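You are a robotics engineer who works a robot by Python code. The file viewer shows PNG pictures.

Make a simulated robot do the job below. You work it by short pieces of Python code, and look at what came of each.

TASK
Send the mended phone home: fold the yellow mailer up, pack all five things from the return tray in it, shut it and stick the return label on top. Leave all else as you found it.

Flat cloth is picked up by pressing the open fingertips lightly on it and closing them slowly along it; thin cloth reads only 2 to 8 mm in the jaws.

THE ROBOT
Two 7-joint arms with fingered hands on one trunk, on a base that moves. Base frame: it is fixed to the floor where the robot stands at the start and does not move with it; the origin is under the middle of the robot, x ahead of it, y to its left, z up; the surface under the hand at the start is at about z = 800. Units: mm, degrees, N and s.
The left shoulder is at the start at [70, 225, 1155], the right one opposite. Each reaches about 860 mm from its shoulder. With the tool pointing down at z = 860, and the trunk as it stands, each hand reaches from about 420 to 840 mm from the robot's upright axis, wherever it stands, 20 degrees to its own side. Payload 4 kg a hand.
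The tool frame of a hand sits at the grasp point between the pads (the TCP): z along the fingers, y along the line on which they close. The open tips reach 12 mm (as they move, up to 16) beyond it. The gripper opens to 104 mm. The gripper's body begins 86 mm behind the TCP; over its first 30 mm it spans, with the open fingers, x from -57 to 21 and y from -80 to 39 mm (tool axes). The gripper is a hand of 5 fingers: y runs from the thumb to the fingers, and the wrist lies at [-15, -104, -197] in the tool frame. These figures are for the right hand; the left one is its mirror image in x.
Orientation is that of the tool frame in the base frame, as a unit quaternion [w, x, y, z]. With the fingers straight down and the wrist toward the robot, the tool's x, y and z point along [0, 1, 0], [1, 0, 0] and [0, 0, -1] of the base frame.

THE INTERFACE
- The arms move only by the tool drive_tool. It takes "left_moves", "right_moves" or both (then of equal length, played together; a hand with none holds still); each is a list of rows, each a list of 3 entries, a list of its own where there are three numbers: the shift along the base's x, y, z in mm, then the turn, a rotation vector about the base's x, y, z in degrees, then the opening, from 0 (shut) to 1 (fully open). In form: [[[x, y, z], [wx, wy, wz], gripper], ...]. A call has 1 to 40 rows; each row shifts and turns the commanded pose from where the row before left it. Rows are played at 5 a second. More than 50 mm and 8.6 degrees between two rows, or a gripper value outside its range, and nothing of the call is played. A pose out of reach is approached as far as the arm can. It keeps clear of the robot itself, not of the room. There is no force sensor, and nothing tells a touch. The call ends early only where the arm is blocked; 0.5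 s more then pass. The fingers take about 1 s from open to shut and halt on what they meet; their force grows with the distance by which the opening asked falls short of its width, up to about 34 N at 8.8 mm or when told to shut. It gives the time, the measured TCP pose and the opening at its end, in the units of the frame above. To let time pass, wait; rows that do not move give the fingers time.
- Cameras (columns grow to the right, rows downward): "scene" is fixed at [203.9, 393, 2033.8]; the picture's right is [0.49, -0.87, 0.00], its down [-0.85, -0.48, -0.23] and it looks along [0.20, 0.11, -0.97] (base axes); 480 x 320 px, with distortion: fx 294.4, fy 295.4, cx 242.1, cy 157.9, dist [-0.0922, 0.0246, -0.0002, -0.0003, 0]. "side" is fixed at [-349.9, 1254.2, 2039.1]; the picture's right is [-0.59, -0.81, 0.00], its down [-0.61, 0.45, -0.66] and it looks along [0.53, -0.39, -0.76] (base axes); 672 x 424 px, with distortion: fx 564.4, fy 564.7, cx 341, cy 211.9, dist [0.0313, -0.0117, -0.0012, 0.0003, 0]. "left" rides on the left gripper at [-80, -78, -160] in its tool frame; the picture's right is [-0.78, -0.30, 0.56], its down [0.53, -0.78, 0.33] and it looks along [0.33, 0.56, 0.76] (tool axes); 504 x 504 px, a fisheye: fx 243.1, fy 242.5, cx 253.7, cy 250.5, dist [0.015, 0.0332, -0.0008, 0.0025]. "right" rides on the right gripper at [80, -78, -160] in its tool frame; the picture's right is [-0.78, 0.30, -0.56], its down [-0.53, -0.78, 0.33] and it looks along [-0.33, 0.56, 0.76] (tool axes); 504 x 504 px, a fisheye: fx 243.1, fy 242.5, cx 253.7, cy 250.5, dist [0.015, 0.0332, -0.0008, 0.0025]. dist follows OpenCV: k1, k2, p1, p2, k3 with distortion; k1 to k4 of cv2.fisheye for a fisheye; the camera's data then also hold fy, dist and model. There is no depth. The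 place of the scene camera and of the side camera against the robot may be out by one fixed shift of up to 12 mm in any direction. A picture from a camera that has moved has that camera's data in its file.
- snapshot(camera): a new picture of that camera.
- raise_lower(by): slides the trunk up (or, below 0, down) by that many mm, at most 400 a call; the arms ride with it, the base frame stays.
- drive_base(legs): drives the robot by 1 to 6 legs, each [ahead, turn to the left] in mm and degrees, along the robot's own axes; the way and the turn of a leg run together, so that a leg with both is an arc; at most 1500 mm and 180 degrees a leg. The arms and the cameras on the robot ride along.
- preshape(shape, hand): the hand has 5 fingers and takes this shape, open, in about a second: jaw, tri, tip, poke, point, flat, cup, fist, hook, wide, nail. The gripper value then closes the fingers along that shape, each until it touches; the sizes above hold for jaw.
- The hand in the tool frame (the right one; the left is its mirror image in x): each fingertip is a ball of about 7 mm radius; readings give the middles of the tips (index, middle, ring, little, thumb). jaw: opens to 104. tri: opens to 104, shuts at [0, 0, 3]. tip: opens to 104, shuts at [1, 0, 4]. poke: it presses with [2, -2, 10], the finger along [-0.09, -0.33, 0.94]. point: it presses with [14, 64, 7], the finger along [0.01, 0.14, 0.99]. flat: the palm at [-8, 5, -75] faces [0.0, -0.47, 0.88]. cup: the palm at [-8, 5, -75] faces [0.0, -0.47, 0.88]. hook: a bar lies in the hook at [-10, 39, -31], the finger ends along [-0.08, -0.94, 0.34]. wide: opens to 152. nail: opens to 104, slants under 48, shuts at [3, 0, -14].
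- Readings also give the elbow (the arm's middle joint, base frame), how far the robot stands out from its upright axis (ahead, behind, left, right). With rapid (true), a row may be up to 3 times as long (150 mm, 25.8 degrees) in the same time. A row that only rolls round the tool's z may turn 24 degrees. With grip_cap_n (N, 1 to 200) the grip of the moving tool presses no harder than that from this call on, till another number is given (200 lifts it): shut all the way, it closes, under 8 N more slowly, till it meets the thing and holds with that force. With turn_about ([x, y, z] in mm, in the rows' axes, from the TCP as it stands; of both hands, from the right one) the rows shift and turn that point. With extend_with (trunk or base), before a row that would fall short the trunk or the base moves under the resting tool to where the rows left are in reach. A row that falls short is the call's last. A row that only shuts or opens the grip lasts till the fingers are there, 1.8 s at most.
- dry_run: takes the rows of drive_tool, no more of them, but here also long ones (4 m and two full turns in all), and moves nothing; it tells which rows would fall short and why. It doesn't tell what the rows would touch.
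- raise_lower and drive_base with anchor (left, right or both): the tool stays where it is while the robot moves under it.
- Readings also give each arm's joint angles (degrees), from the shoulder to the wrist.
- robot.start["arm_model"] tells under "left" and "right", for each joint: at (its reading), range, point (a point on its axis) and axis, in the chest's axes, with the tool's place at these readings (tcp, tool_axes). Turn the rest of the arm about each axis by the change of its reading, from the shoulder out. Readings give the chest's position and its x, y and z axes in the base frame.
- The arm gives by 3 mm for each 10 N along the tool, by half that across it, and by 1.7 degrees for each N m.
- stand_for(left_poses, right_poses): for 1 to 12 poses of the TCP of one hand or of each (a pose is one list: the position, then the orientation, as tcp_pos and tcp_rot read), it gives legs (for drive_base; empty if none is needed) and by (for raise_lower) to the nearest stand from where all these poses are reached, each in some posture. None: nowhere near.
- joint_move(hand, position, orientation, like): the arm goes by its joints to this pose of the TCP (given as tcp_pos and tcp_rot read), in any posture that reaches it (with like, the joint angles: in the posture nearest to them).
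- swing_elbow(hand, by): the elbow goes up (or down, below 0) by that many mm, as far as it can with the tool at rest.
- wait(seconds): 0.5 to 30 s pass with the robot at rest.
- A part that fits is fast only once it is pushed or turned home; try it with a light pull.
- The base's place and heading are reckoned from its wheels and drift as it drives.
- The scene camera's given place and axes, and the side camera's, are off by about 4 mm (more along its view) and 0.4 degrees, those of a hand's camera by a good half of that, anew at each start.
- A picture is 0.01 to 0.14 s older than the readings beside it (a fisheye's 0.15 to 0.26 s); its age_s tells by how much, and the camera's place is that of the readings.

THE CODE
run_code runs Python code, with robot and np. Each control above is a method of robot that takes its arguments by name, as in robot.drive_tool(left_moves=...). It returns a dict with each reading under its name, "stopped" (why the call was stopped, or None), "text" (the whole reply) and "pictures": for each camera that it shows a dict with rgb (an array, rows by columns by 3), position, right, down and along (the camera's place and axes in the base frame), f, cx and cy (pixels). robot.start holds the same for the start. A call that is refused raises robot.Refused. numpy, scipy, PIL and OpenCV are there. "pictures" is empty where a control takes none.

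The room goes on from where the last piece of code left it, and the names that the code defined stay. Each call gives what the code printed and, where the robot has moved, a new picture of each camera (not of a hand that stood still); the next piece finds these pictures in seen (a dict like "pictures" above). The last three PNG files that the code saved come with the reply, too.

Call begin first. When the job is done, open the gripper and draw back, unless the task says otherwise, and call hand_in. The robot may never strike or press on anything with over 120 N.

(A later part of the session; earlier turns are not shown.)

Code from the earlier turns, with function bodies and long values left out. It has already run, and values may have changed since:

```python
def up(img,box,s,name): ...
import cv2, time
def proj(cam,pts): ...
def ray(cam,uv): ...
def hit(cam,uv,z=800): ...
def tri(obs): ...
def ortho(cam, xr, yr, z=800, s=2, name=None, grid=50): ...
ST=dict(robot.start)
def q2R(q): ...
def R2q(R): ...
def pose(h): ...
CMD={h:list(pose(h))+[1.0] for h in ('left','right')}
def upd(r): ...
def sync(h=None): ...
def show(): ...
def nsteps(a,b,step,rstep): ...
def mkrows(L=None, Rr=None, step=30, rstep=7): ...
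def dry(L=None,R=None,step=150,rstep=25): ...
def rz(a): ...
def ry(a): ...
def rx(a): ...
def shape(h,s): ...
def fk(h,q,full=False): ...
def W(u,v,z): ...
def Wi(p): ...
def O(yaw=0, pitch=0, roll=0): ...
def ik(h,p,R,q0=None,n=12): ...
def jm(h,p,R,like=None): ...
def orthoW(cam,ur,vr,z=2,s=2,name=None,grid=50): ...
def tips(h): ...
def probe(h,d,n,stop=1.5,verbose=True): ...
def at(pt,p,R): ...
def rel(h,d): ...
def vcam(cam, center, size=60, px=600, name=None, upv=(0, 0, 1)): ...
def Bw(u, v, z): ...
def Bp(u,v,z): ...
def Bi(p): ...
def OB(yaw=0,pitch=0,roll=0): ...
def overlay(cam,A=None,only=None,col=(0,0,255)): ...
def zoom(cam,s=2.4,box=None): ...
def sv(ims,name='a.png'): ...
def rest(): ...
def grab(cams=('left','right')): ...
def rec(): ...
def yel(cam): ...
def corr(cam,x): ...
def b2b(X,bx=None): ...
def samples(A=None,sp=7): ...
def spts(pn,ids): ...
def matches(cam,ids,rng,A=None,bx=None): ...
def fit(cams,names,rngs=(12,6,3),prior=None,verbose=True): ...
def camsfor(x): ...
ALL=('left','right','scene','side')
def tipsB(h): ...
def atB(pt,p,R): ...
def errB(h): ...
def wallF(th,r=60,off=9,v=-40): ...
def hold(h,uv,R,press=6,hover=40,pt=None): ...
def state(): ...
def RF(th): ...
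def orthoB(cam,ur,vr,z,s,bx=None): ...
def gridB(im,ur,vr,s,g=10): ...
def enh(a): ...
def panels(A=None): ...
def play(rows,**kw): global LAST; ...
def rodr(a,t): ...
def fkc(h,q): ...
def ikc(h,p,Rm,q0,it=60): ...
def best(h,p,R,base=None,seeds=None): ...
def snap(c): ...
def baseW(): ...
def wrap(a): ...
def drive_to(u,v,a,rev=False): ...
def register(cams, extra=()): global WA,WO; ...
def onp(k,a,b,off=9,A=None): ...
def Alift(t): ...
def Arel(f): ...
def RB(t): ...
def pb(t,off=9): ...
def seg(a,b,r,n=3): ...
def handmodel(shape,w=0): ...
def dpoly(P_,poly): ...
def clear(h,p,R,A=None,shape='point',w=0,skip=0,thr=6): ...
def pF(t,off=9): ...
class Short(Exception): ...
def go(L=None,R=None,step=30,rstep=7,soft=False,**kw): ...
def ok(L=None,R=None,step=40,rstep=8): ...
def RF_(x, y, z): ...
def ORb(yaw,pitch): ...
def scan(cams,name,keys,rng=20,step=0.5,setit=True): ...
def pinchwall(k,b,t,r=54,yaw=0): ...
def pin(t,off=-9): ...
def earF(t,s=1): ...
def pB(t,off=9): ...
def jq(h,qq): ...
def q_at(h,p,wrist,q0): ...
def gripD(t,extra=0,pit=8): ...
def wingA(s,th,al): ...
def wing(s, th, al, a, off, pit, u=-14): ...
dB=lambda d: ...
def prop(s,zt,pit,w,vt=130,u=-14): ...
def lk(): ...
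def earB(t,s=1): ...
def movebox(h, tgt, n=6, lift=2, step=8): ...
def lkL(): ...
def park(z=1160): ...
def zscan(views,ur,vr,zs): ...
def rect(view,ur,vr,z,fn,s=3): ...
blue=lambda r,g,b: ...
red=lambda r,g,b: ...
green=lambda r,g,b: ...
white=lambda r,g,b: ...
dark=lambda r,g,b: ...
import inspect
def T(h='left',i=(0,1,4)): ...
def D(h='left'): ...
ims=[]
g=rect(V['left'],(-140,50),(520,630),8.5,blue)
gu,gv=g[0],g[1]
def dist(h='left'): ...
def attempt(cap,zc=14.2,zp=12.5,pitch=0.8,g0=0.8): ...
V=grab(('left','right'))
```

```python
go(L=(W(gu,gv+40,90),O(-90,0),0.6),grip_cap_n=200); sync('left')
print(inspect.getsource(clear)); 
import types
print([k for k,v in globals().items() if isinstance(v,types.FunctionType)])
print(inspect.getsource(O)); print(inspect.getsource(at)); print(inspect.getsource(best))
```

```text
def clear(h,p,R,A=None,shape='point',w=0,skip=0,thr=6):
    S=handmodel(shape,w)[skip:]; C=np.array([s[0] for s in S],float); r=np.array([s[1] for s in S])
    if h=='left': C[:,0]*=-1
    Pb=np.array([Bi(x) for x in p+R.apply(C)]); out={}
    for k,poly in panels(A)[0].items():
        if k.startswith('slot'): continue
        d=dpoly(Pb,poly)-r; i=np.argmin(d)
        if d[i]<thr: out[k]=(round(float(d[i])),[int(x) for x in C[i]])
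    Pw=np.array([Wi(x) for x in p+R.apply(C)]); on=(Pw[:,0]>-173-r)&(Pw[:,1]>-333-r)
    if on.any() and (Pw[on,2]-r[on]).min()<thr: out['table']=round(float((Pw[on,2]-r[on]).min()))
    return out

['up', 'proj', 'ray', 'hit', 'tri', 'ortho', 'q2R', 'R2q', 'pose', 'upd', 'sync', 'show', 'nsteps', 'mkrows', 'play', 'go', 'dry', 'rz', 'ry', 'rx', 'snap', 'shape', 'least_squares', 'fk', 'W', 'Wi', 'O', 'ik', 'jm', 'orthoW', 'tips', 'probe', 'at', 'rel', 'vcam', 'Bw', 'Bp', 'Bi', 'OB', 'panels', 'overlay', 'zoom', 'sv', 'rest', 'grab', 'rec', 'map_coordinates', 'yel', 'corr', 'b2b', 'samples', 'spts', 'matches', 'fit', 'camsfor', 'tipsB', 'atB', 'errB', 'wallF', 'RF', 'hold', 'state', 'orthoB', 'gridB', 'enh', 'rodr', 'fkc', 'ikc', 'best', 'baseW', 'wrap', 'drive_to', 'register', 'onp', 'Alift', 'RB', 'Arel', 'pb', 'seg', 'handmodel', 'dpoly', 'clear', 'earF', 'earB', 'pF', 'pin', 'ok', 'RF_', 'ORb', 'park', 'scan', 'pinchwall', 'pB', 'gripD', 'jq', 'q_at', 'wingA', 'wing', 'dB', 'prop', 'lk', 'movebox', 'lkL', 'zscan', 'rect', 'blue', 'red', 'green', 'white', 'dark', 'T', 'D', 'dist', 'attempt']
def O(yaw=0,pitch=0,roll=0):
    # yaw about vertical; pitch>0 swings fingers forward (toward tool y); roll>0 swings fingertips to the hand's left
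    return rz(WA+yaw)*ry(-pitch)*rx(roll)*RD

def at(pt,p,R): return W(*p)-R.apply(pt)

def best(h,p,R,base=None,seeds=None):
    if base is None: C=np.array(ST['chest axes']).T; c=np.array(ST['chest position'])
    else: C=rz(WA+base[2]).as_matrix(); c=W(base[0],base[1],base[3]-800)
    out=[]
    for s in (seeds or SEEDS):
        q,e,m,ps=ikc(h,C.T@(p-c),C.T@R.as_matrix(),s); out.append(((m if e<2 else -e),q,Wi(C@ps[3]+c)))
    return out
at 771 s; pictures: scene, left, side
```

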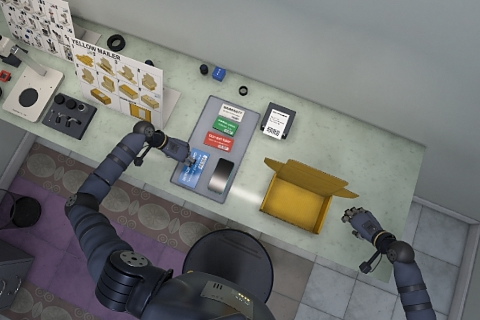

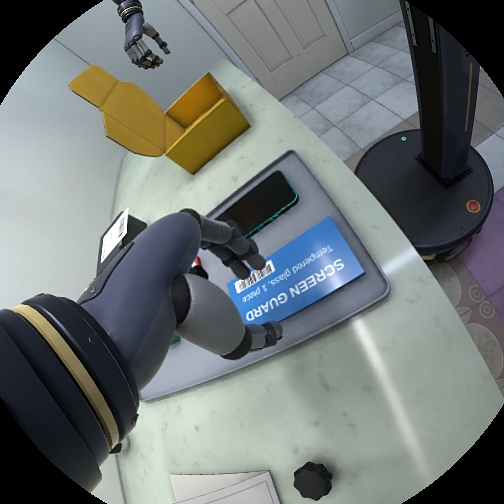

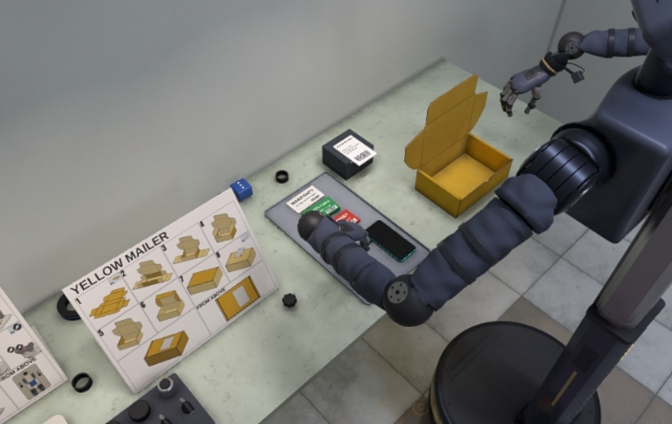

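```python
go(L=(W(10,500,110),O(-90,0),0.79))
V=grab(ALL)
print(rect(V['left'],(-120,60),(408,510),12,dark))
im=orthoW(V['left'],(-160,90),(380,660),10,3,grid=20)
im2=orthoW(V['scene'],(-160,90),(380,660),10,3,grid=20)
sv([im if isinstance(im,np.ndarray) else np.array(im), im2 if isinstance(im2,np.ndarray) else np.array(im2)],'a.png')
```

```text
[-29.2 453.5 141.9  71.4   1. ]
at 773 s; pictures: scene, left, side, a.png
```

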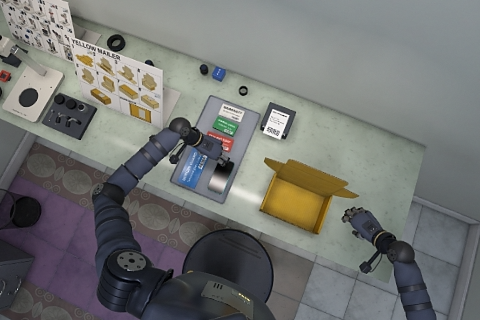

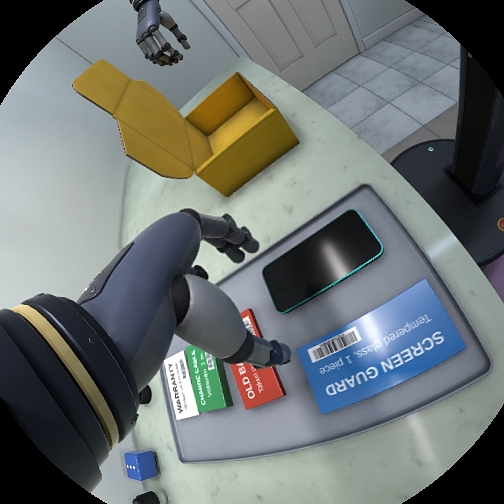

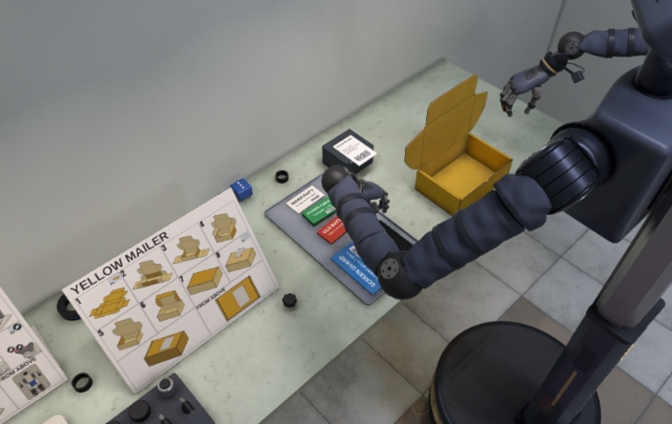

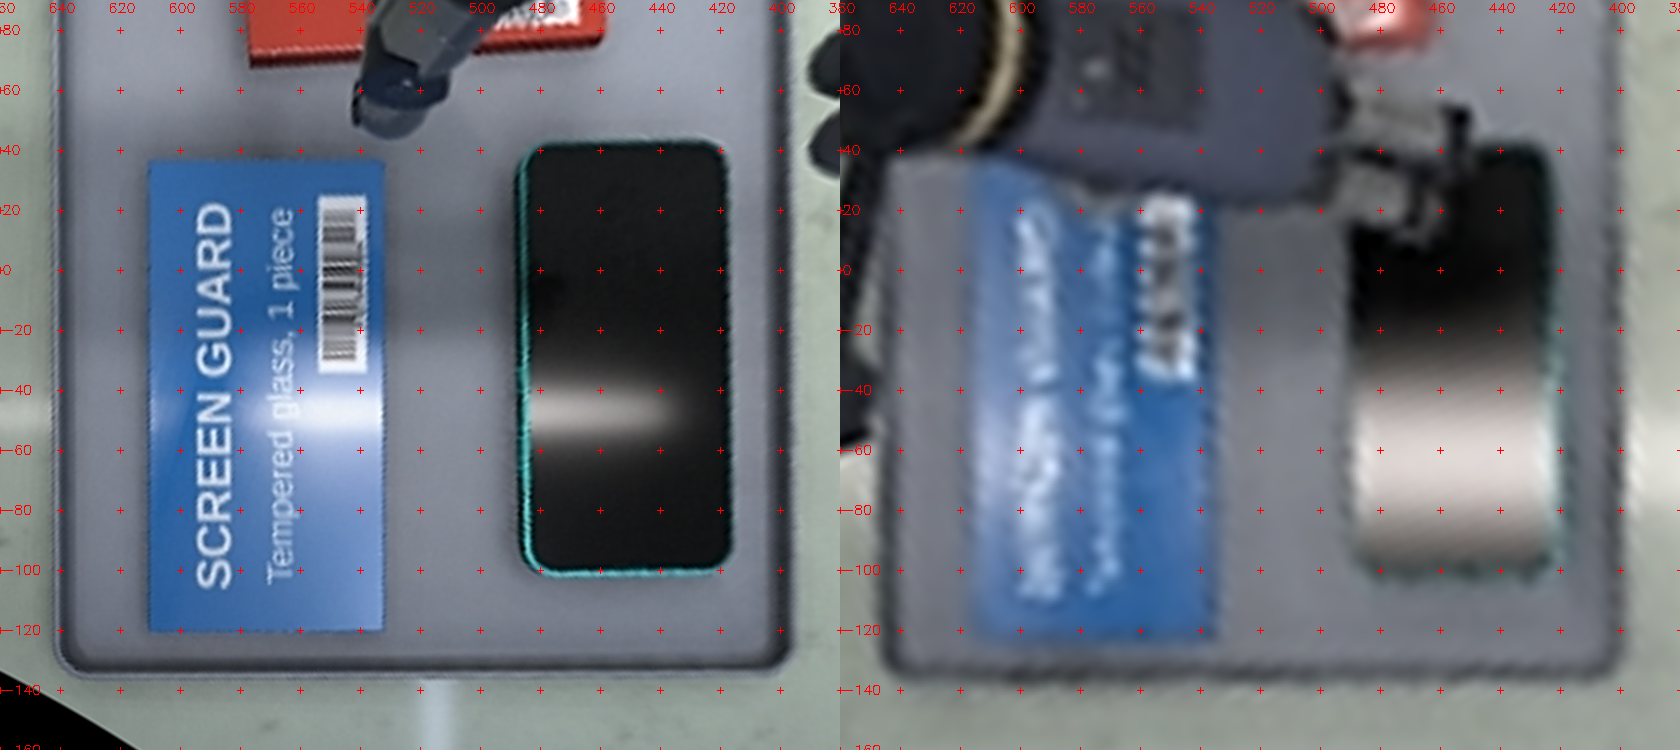

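```python
go(L=[(W(-31,456,60),O(-90,0.8),0.79),(W(-31,456,26),None,None)])
print(T())
for z in (21,17,14):
    go(L=(W(-31,456,z),),step=8); print(*D(), T())
V=grab(('left','right'))
sv([zoom(V['left'],3,(150,170,430,400))['rgb'], zoom(V['right'],6,(110,20,250,120))['rgb']],'a.png')
```

```text
[[-38.2, 406.7, 22.3], [-21.4, 406.5, 21.6], [-28.9, 504.4, 21.9]]
w 82.8 97.7 97.9 z [18.6, 17.9, 18.4] cmd 21.0 fy [48.2, 48.4, -49.5] [[-38.3, 407.0, 18.6], [-21.5, 406.8, 17.9], [-29.1, 504.7, 18.4]]
w 82.8 97.7 97.9 z [14.0, 13.3, 13.6] cmd 17.0 fy [48.2, 48.4, -49.5] [[-39.3, 406.8, 14.0], [-22.5, 406.6, 13.3], [-30.0, 504.5, 13.6]]
w 82.4 97.7 96.9 z [12.6, 12.5, 12.2] cmd 14.0 fy [48.2, 47.4, -49.5] [[-38.5, 406.6, 12.6], [-21.5, 407.4, 12.5], [-29.2, 504.3, 12.2]]
at 776 s; pictures: scene, left, side, a.png
```

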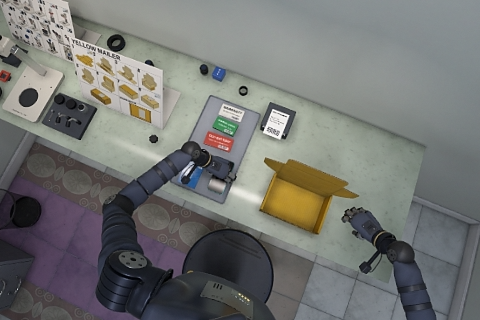

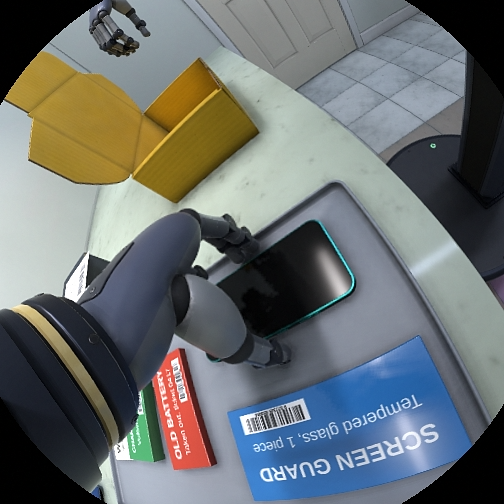

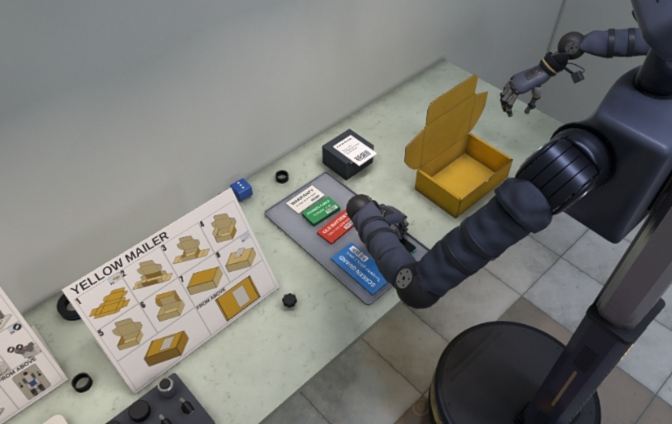

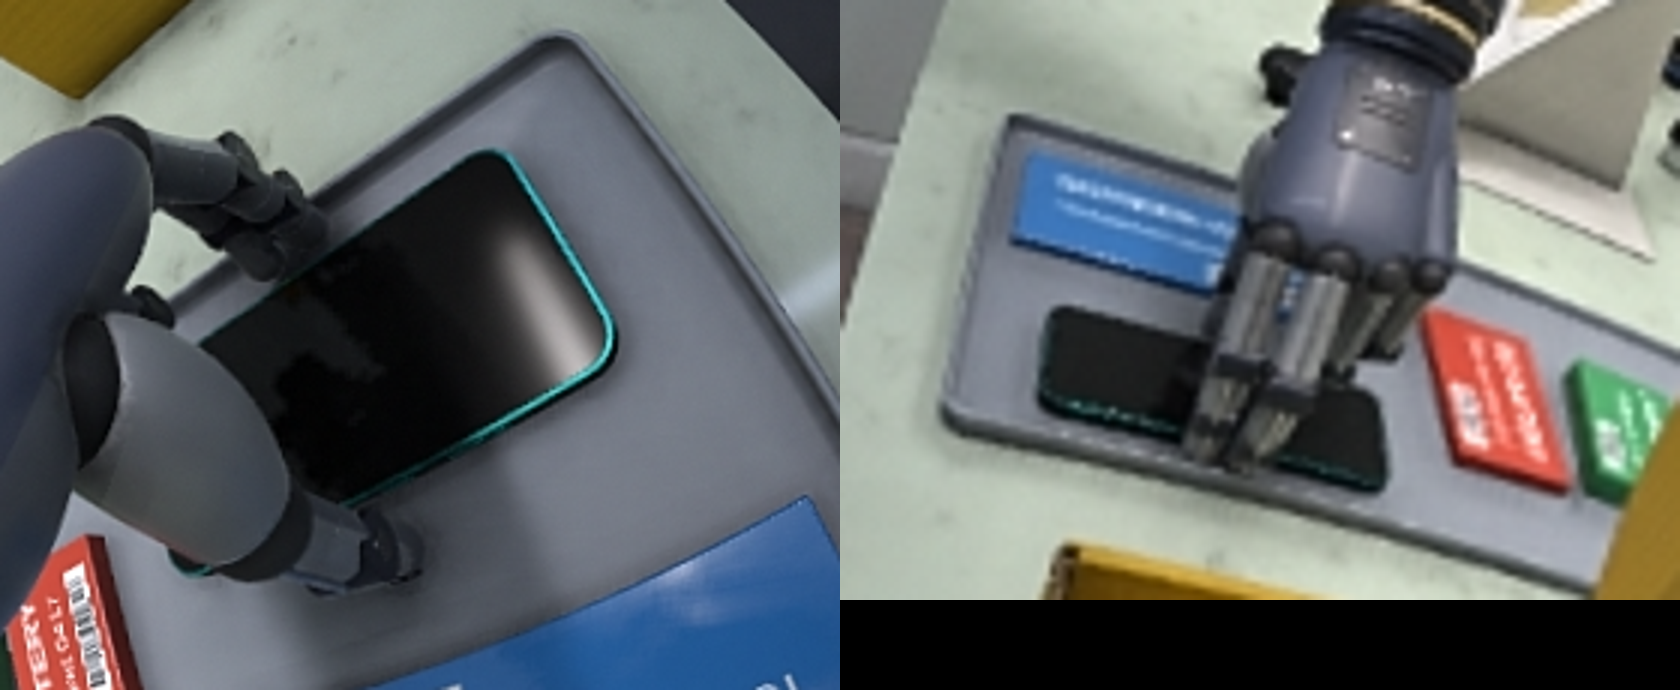

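```python
go(L=(None,None,0.0),grip_cap_n=15); print(*D())
go(L=(W(-31,456,12.5),)); print(*D())
upd(robot.wait(seconds=0.7)); print(*D())
c0=snap('left')
go(L=(W(-31,456,25),),step=5); print(*D())
c1=snap('left')
for i in range(3):
    upd(robot.wait(seconds=1.5)); print(*D())
V=grab(('left','right'))
sv([zoom(c,3,(150,170,400,400))['rgb'] for c in (c0,c1,V['left'])],'a.png')
sv([zoom(V['right'],8,(110,40,250,120))['rgb']],'b.png')
```

```text
w 69.9 84.4 83.0 z [12.5, 13.5, 13.6] cmd 14.0 fy [41.8, 40.4, -42.6]
w 66.3 79.8 80.1 z [10.2, 9.8, 10.3] cmd 12.5 fy [40.1, 40.4, -39.7]
w 65.6 79.0 80.1 z [9.9, 9.8, 10.3] cmd 12.5 fy [39.3, 40.4, -39.7]
w 54.8 71.6 72.1 z [20.4, 20.2, 20.8] cmd 25.0 fy [35.0, 35.5, -36.6]
w 54.3 71.6 72.1 z [20.8, 20.7, 21.1] cmd 25.0 fy [35.0, 35.5, -36.6]
w 54.3 71.6 72.1 z [20.8, 20.7, 21.1] cmd 25.0 fy [35.0, 35.5, -36.6]
w 54.2 71.6 71.6 z [20.8, 20.3, 21.1] cmd 25.0 fy [35.0, 35.0, -36.6]
at 785 s; pictures: scene, left, side, b.png
```

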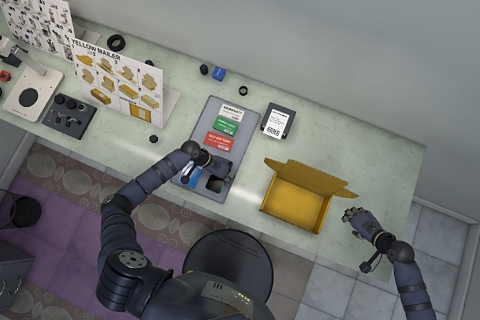

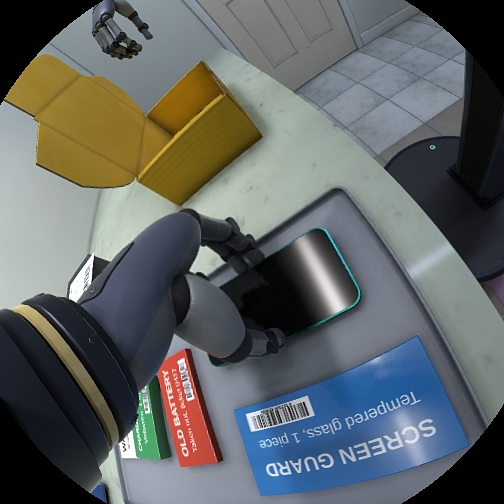

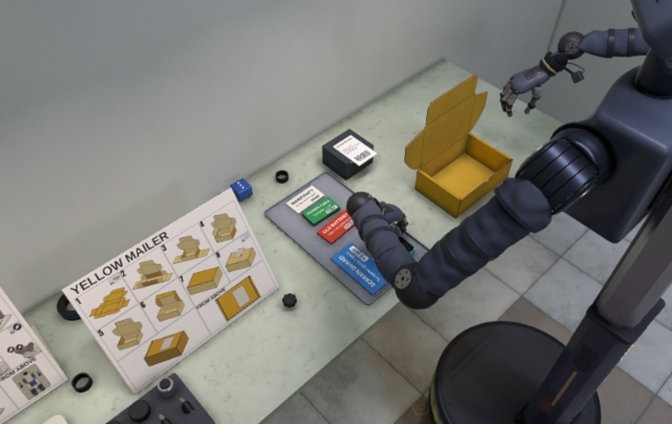

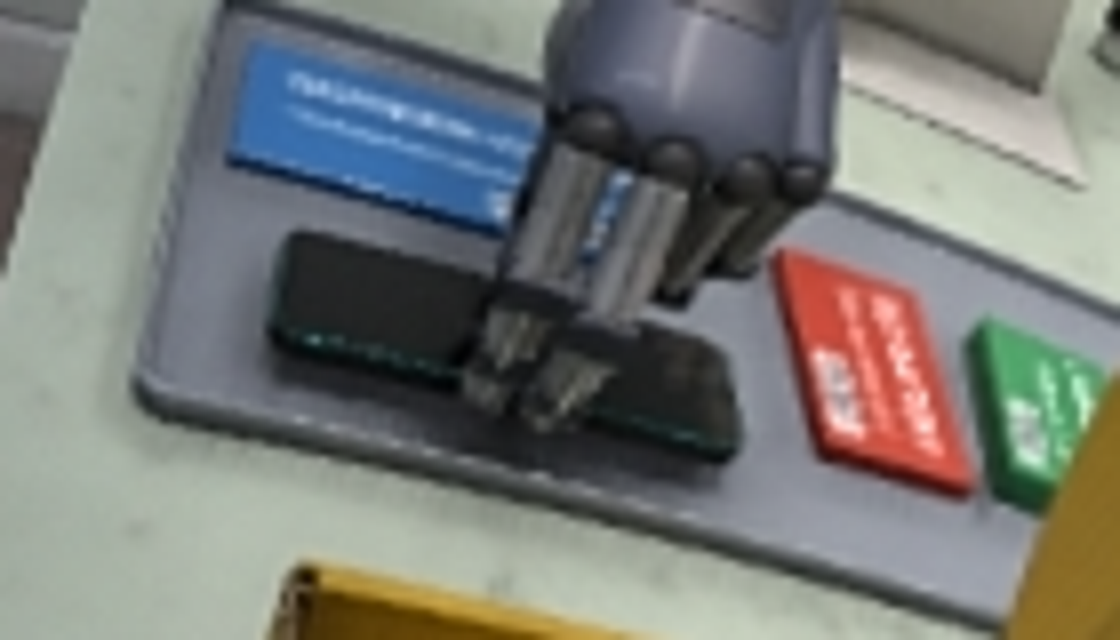

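```python
sv([zoom(c,3.5,(170,190,400,400))['rgb'] for c in (c0,V['left'])],'a.png')
print(ST['left_fingertips'])
```

```text
[[-8.8, 35.0, 3.5], [7.9, 35.0, 4.1], [24.8, -4.4, -66.3], [37.1, -6.1, -71.1], [0.8, -36.6, 2.9]]
at 785 s; pictures: a.png
```

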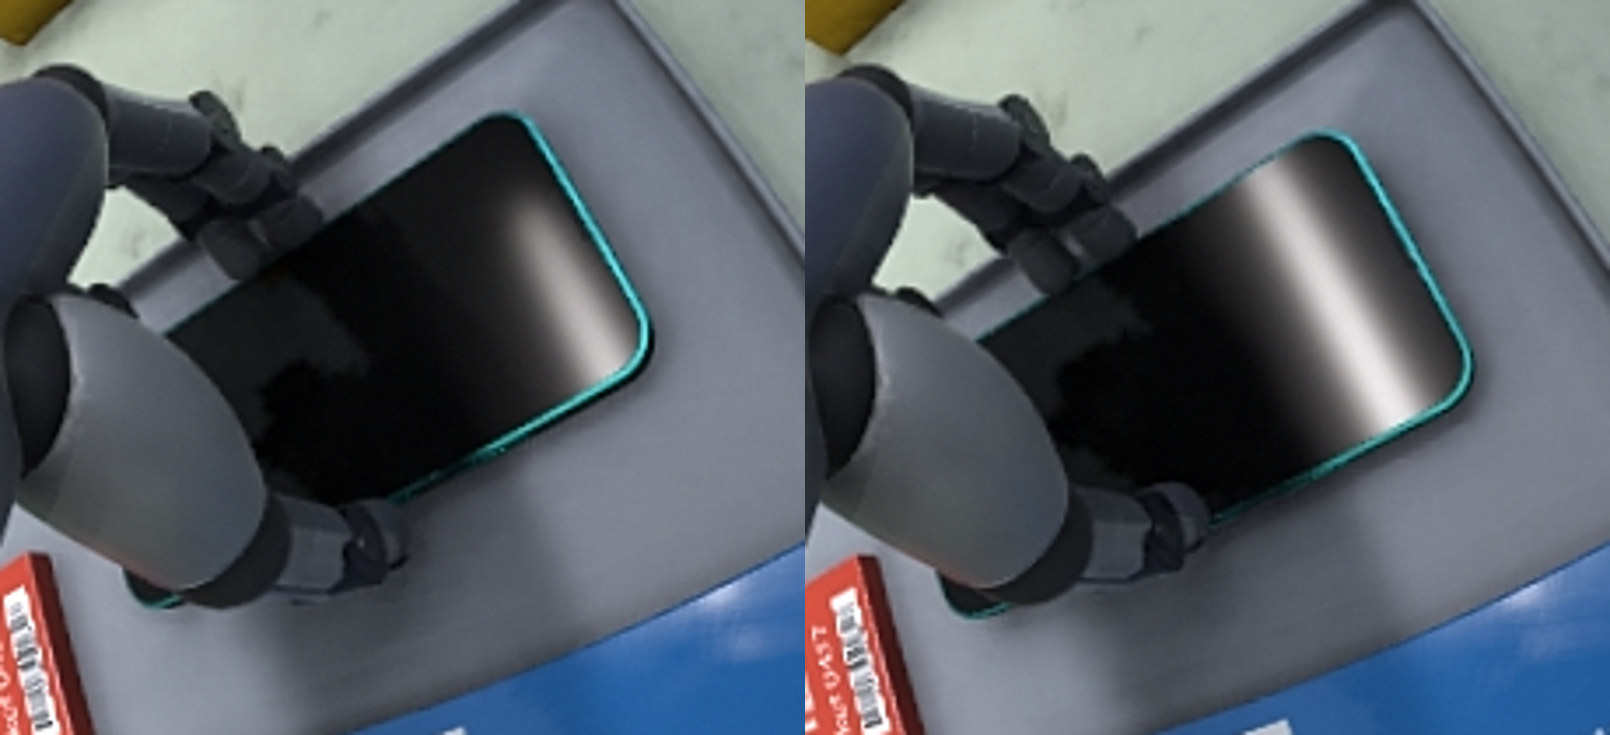

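```python
go(L=(W(-31,456,18.5),),step=3); print(*D())
go(L=(None,None,0.78),grip_cap_n=200); print(*D())
go(L=(W(-31,459,20),O(-90,1.5)))
go(L=(W(-31,459,14.5),),step=6); print(*D())
go(L=(None,None,0.0),grip_cap_n=30); print(*D())
upd(robot.wait(seconds=1)); print(*D())
c0=snap('left')
for z in (13,15,16.5,18,20,23):
    go(L=(W(-31,459,z),),step=5); print(*D())
    if dist()<75: break
V=grab(('left','right'))
sv([zoom(c,3.5,(170,190,400,400))['rgb'] for c in (c0,V['left'])],'a.png')
```

```text
w 53.9 71.6 71.6 z [18.8, 18.3, 19.6] cmd 18.5 fy [35.0, 35.0, -36.6]
w 83.9 96.5 97.4 z [16.2, 16.0, 16.4] cmd 18.5 fy [47.6, 48.5, -48.9]
w 81.0 96.5 97.4 z [13.8, 13.7, 12.3] cmd 14.5 fy [47.6, 48.5, -48.9]
w 45.9 62.7 65.9 z [18.3, 20.4, 19.0] cmd 14.5 fy [31.6, 34.8, -31.1]
w 45.1 62.7 65.9 z [18.1, 20.3, 18.8] cmd 14.5 fy [31.6, 34.8, -31.1]
w 44.9 62.7 65.9 z [18.1, 20.3, 18.8] cmd 13.0 fy [31.6, 34.8, -31.1]
at 792 s; pictures: scene, left, side, a.png
```

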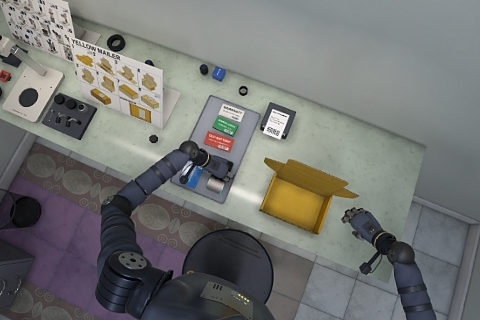

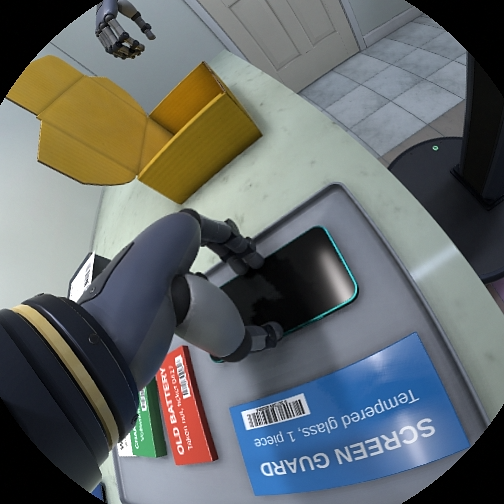

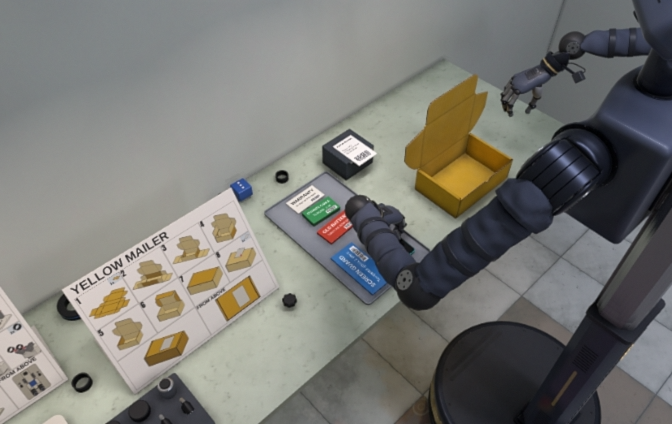

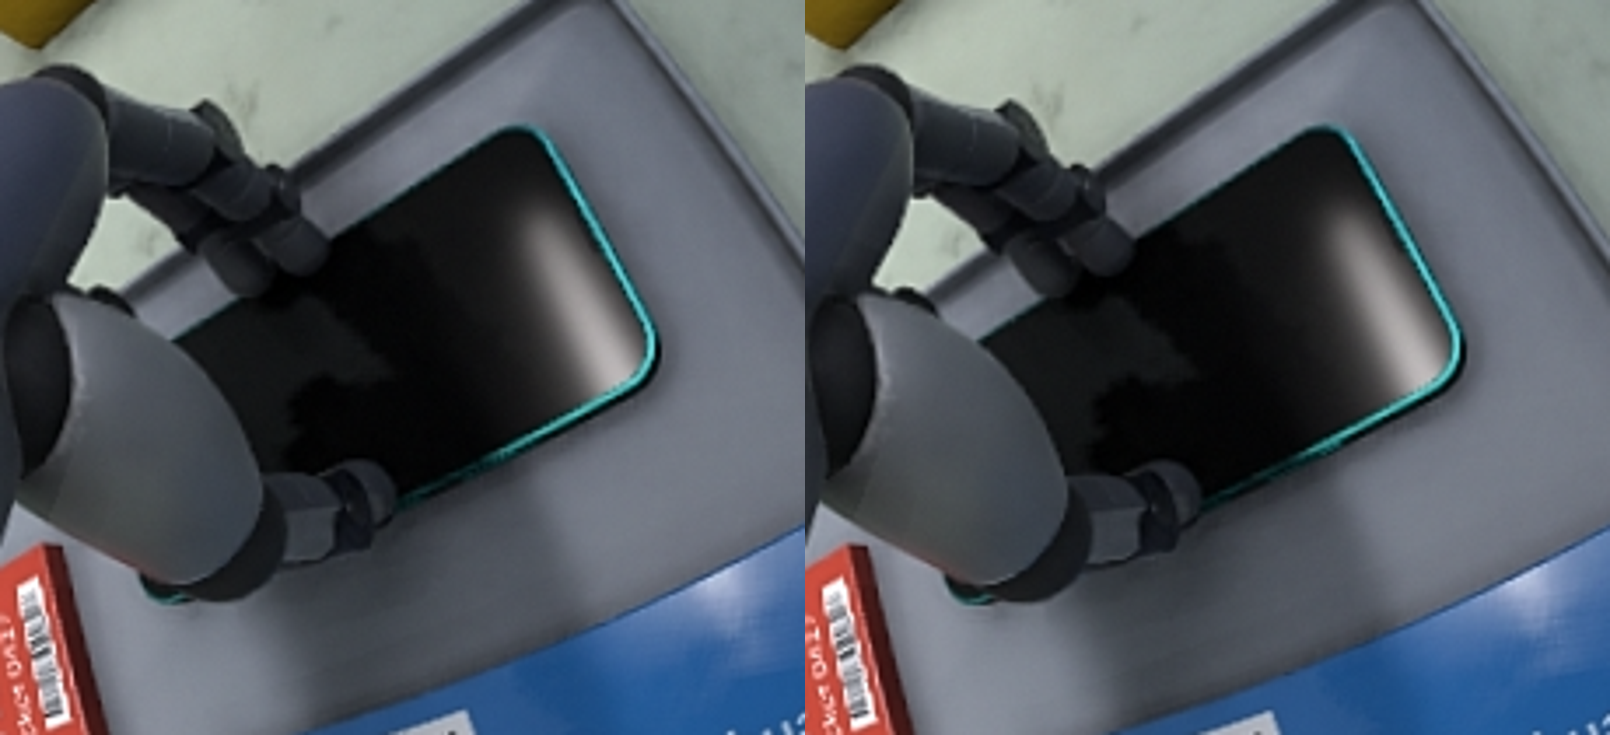

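```python
go(L=(W(-31,459,40),),step=8); go(L=(None,None,0.8))
go(L=(W(10,505,100),O(-90,0))); sync('left')
V=grab(('left','scene')); g=rect(V['left'],(-120,60),(408,515),12,dark); print(g)
im=orthoW(V['left'],(-130,70),(390,540),12,4,grid=20); sv([np.array(im)],'a.png')
shape('left','nail')
go(L=(None,None,0.76),grip_cap_n=200); print(*D())
```

```text
[-31.  462.7 141.   71.    0. ]
w 78.5 94.4 43.6 z [96.5, 147.3, 98.1] cmd 100.5 fy [46.6, -4.2, -47.8]
at 798 s; pictures: scene, left, side, a.png
```

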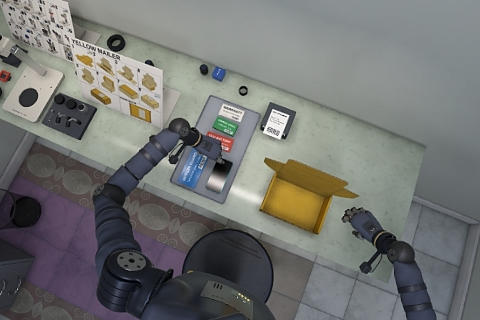

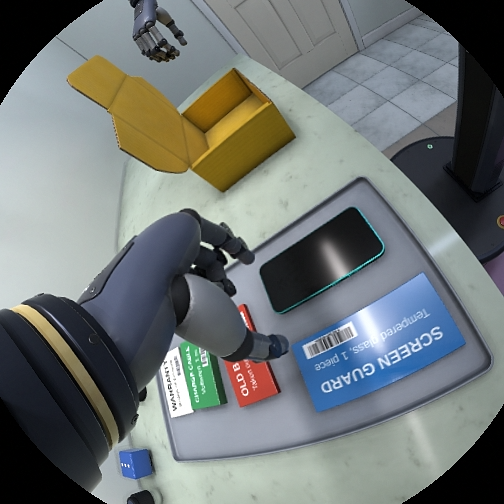

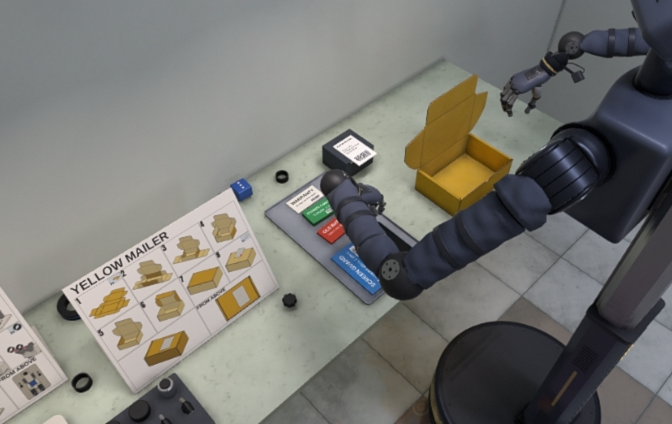

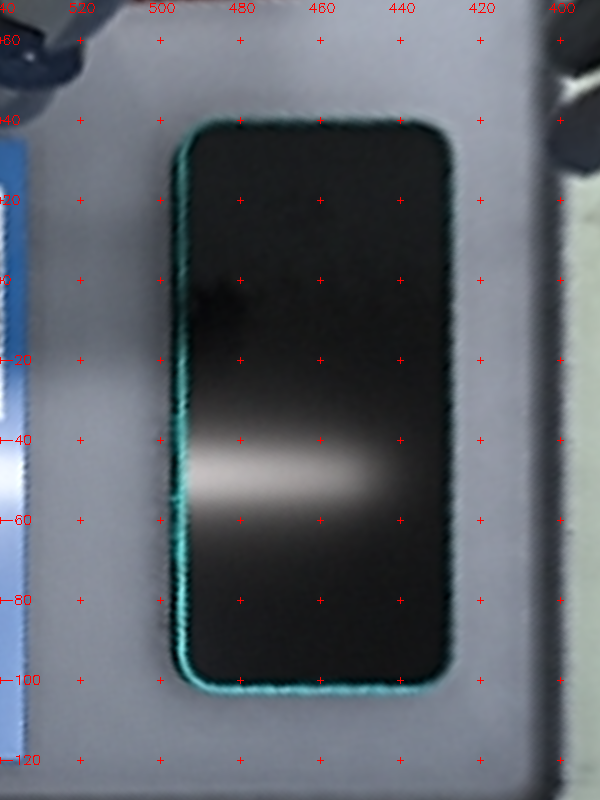

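```python
def N(h='left'):
    f=np.array(ST[h+'_fingertips']); t=tips(h)
    return 'w %.1f d %.1f'%(ST[h+'_width'],f[0,1]-f[4,1]),'fy',f[[0,4],1].tolist(),'fz',f[[0,4],2].tolist(),'z',t[[0,4],2].round(1).tolist(),'u',t[[0,4],0].round(1).tolist(),'cmd %.1f'%Wi(CMD[h][0])[2]
pu,pv=-33,461.5
go(L=[(W(pu,pv,60),O(-90,0.5),None),(W(pu,pv,22),None,None)])
go(L=(W(pu,pv,13.5),),step=6); print(*N())
go(L=(None,None,0.0),grip_cap_n=7); print(*N())
go(L=(W(pu,pv,11),),step=6); print(*N())
upd(robot.wait(seconds=1)); print(*N())
c0=snap('left')
for z in (13,15,18,22):
    go(L=(W(pu,pv,z),),step=5); print(*N())
V=grab(('left','right'))
print(*N())
sv([zoom(c,3.5,(170,190,400,400))['rgb'] for c in (c0,V['left'])],'a.png')
```

```text
w 79.5 d 95.3 fy [47.1, -48.2] fz [4.2, 3.3] z [11.2, 11.3] u [-33.1, -32.2] cmd 13.5
w 63.9 d 77.3 fy [38.4, -38.9] fz [-1.0, -1.5] z [17.1, 16.8] u [-32.4, -31.0] cmd 13.5
w 58.7 d 64.9 fy [30.9, -34.0] fz [-6.7, -5.8] z [20.7, 19.2] u [-33.6, -31.1] cmd 11.0
w 53.8 d 56.7 fy [27.0, -29.7] fz [-9.8, -8.7] z [22.1, 20.4] u [-33.6, -31.6] cmd 11.0
w 40.5 d 54.5 fy [25.8, -28.7] fz [-14.3, -15.9] z [28.8, 29.8] u [-34.1, -34.0] cmd 13.0
w 21.2 d 35.5 fy [14.3, -21.2] fz [-13.8, -14.7] z [29.0, 29.6] u [-35.5, -35.3] cmd 15.0
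w 1.4 d 15.6 fy [3.3, -12.3] fz [-13.1, -15.7] z [32.5, 35.0] u [-37.0, -34.4] cmd 18.0
w 0.0 d 9.8 fy [2.9, -6.9] fz [-14.3, -14.8] z [35.8, 36.2] u [-36.5, -34.4] cmd 22.0
w 0.0 d 9.8 fy [2.9, -6.9] fz [-14.3, -14.8] z [35.9, 36.3] u [-36.4, -34.3] cmd 22.0
at 806 s; pictures: scene, left, side, a.png
```

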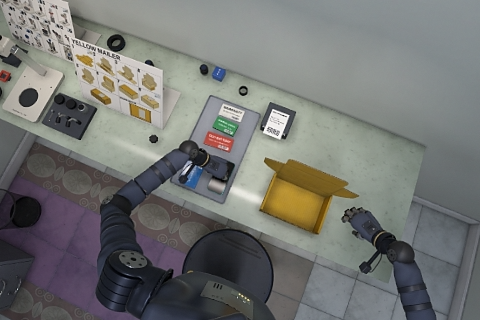

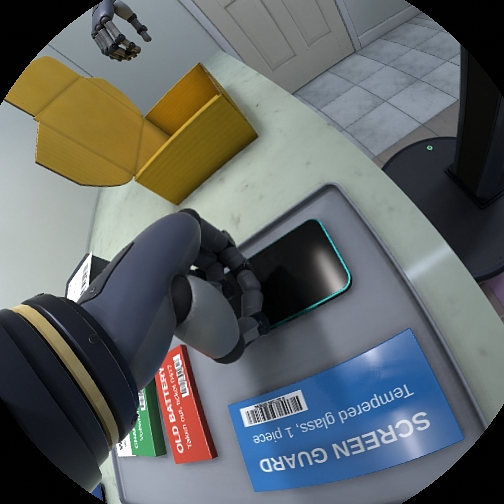

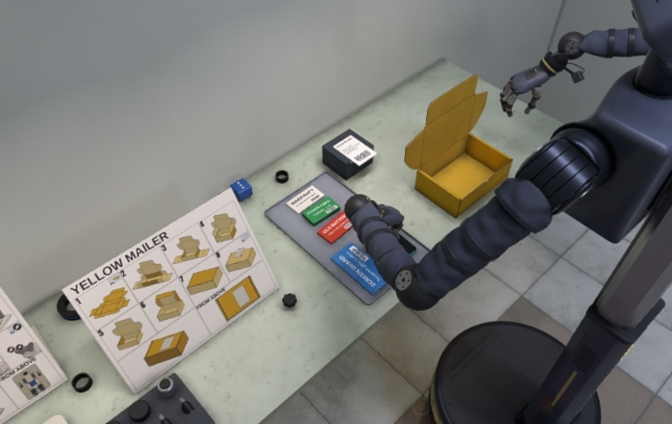

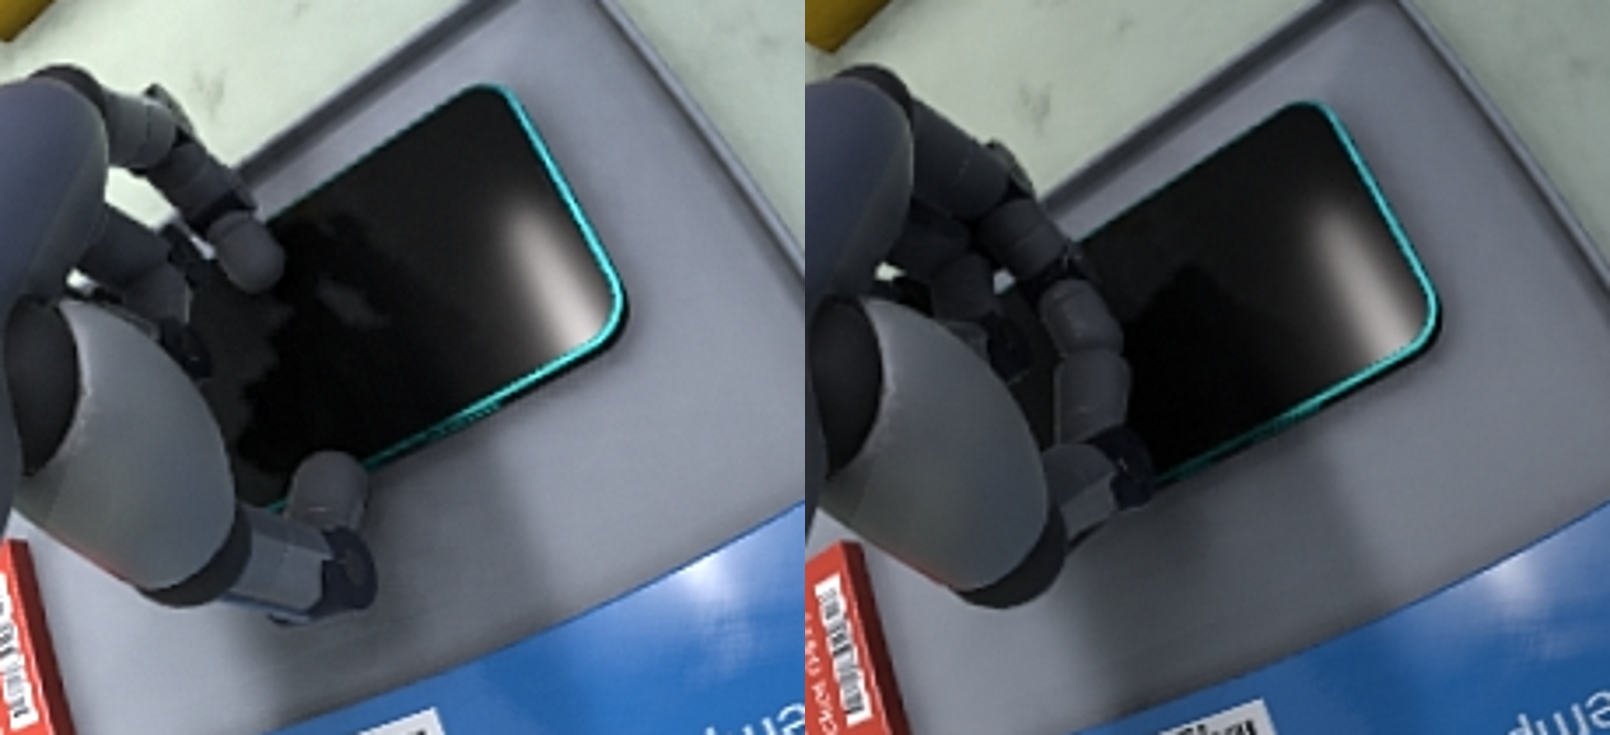

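```python
go(L=(W(pu,pv,60),),step=10); go(L=(W(pu,pv,110),O(-90,0),0.2),grip_cap_n=200); sync('left')
upd(robot.wait(seconds=0.5))
print(ST['left_fingertips'])
c=snap('left')
def toolplane(c,h,x0,yr=(-100,90),zr=(-130,25),s=5):
    p,R=pose(h); ys=np.arange(yr[0],yr[1],1/s); zs=np.arange(zr[0],zr[1],1/s)
    Y,Z=np.meshgrid(ys,zs); P=p+R.apply(np.stack([np.full(Y.size,x0),Y.ravel(),Z.ravel()],1))
    uv=proj(c,P); uv=np.array(uv).reshape(Y.shape+(2,)).astype(np.float32)
    im=cv2.remap(c['rgb'],uv[...,0],uv[...,1],cv2.INTER_CUBIC)
    im=np.clip(255*(im/255.)**0.6,0,255).astype(np.uint8).copy()
    for y in range(-100,91,20):
        for z in range(-120,21,20):
            q=(int((y-yr[0])*s),int((z-zr[0])*s)); cv2.drawMarker(im,q,(255,0,0),cv2.MARKER_CROSS,6,1)
            if z==-120: cv2.putText(im,str(y),(q[0],12),0,0.4,(255,0,0),1)
            if y==-80: cv2.putText(im,str(z),(2,q[1]),0,0.4,(255,0,0),1)
    return im
sv([toolplane(c,'left',-2)],'a.png')
```

```text
[[-2.4, 18.1, -14.4], [9.1, -2.6, -47.0], [24.7, -7.0, -54.4], [36.5, -9.3, -61.8], [-2.1, -19.1, -15.8]]
at 809 s; pictures: scene, left, side, a.png
```

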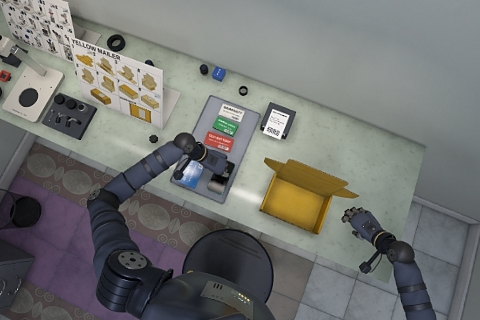

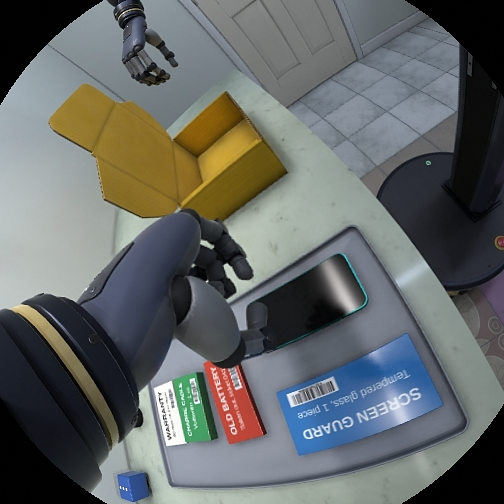

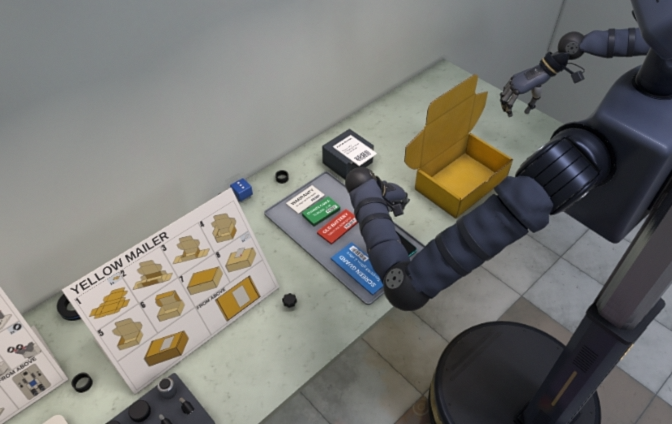

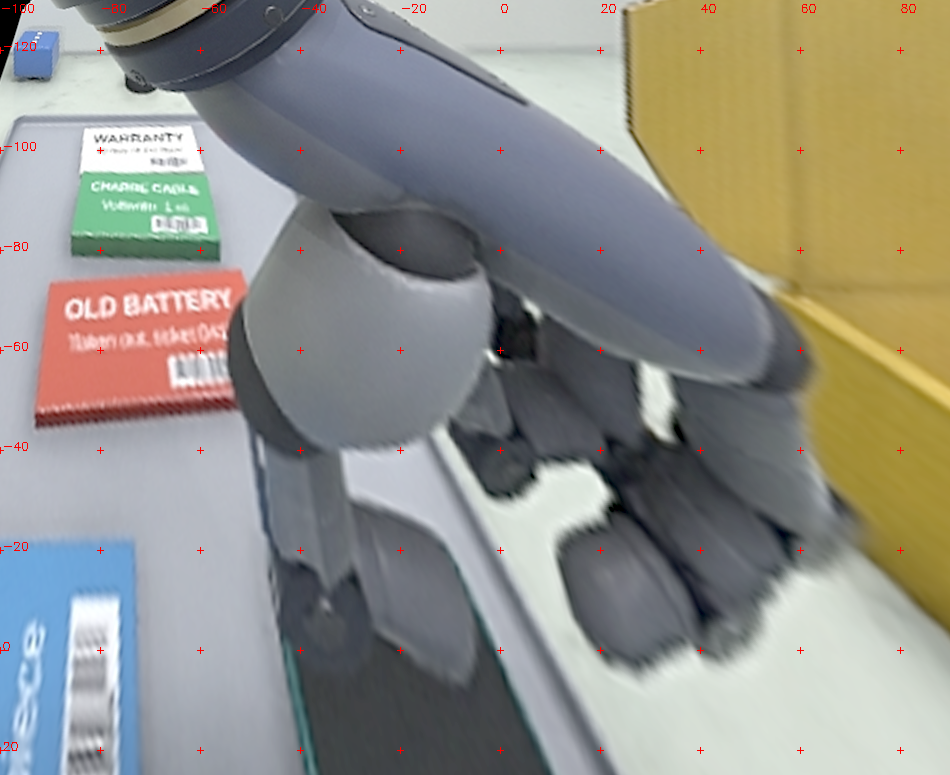

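```python
shape('left','tip'); go(L=(None,None,0.13))
shape('right','tip'); go(R=(None,None,0.13)); upd(robot.wait(seconds=0.5))
print(ST['left_fingertips'],ST['right_fingertips'])
TL=np.array(ST['left_fingertips'][4]); TR=np.array(ST['right_fingertips'][4])
for yw in (90,80,70):
    RL=O(-yw,32); RR=O(yw,32)
    print(yw,[ (round(b[0],1),b[1].round(0).tolist(),b[2].round(0).tolist()) for b in best('left',at(TL,(-31,504,12),RL),RL)][:2])
    print(yw,[ (round(b[0],1),b[1].round(0).tolist(),b[2].round(0).tolist()) for b in best('right',at(TR,(-31,418,12),RR),RR)][:2])
RL=O(-80,32); RR=O(80,32)
print(ok(L=[(at(TL,(-31,560,90),RL),RL,None),(at(TL,(-31,560,90),RL),RL,None),(at(TL,(-31,504,12),RL),RL,None),(at(TL,(35,520,25),RL),RL,None)],
         R=[(W(-60,150,190),O(75,15),None),(at(TR,(-31,380,100),RR),RR,None),(at(TR,(-31,418,12),RR),RR,None),(at(TR,(35,434,25),RR),RR,None)]))
for q in ((-31,418,12),(35,434,18)):
    print(clear('right',at(TR,q,RR),RR,shape='jaw',w=13,thr=25))
```

```text
[[-0.4, 12.9, 4.4], [9.4, -3.9, -46.9], [24.5, -6.3, -56.1], [37.1, -8.1, -62.0], [0.2, -16.0, 2.2]] [[1.3, 12.7, 4.1], [-8.9, -4.0, -47.7], [-24.6, -7.0, -54.4], [-36.8, -7.7, -62.6], [0.3, -15.4, 2.6]]
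90 [(np.float64(28.3), [17.0, 30.0, -17.0, 50.0, 105.0, -87.0, -116.0], [-287.0, 642.0, 280.0]), (np.float64(40.9), [27.0, 41.0, -54.0, 50.0, -43.0, 74.0, 57.0], [-261.0, 687.0, 325.0])]
90 [(np.float64(17.4), [26.0, -6.0, -44.0, 45.0, 95.0, -51.0, -101.0], [-249.0, 78.0, 263.0]), (np.float64(22.9), [35.0, -0.0, -69.0, 45.0, -57.0, 41.0, 75.0], [-214.0, 50.0, 283.0])]
80 [(np.float64(36.1), [9.0, 29.0, -10.0, 59.0, 105.0, -79.0, -110.0], [-325.0, 643.0, 268.0]), (np.float64(51.4), [19.0, 44.0, -48.0, 59.0, -41.0, 64.0, 60.0], [-294.0, 703.0, 322.0])]
80 [(np.float64(20.9), [21.0, -2.0, -47.0, 55.0, 93.0, -39.0, -93.0], [-275.0, 59.0, 249.0]), (np.float64(26.8), [31.0, 4.0, -70.0, 55.0, -59.0, 27.0, 81.0], [-233.0, 28.0, 270.0])]
70 [(np.float64(44.3), [2.0, 28.0, -4.0, 66.0, 104.0, -71.0, -105.0], [-360.0, 637.0, 258.0]), (np.float64(62.2), [12.0, 46.0, -42.0, 66.0, -38.0, 53.0, 62.0], [-325.0, 713.0, 320.0])]
70 [(np.float64(30.4), [42.0, 7.0, -97.0, 62.0, 37.0, 10.0, 11.0], [-191.0, 7.0, 303.0]), (np.float64(29.4), [29.0, 6.0, -73.0, 62.0, -58.0, 13.0, 85.0], [-244.0, 14.0, 264.0])]
every row is in reach
{'FL': (14, [-15, -104, -197]), 'L': (9, [-15, -104, -197]), 'L2': (8, [-15, -104, -197]), 'L3': (8, [-15, -104, -197]), 'table': 4}
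{'BL': (16, [-15, -104, -197]), 'lid': (-1, [-15, -104, -197]), 'DL': (-3, [-15, -65, -142]), 'L': (13, [-15, -104, -197]), 'L2': (13, [-15, -104, -197]), 'L3': (14, [-15, -104, -197]), 'table': 10}
at 815 s; pictures: scene, right, left, side
```

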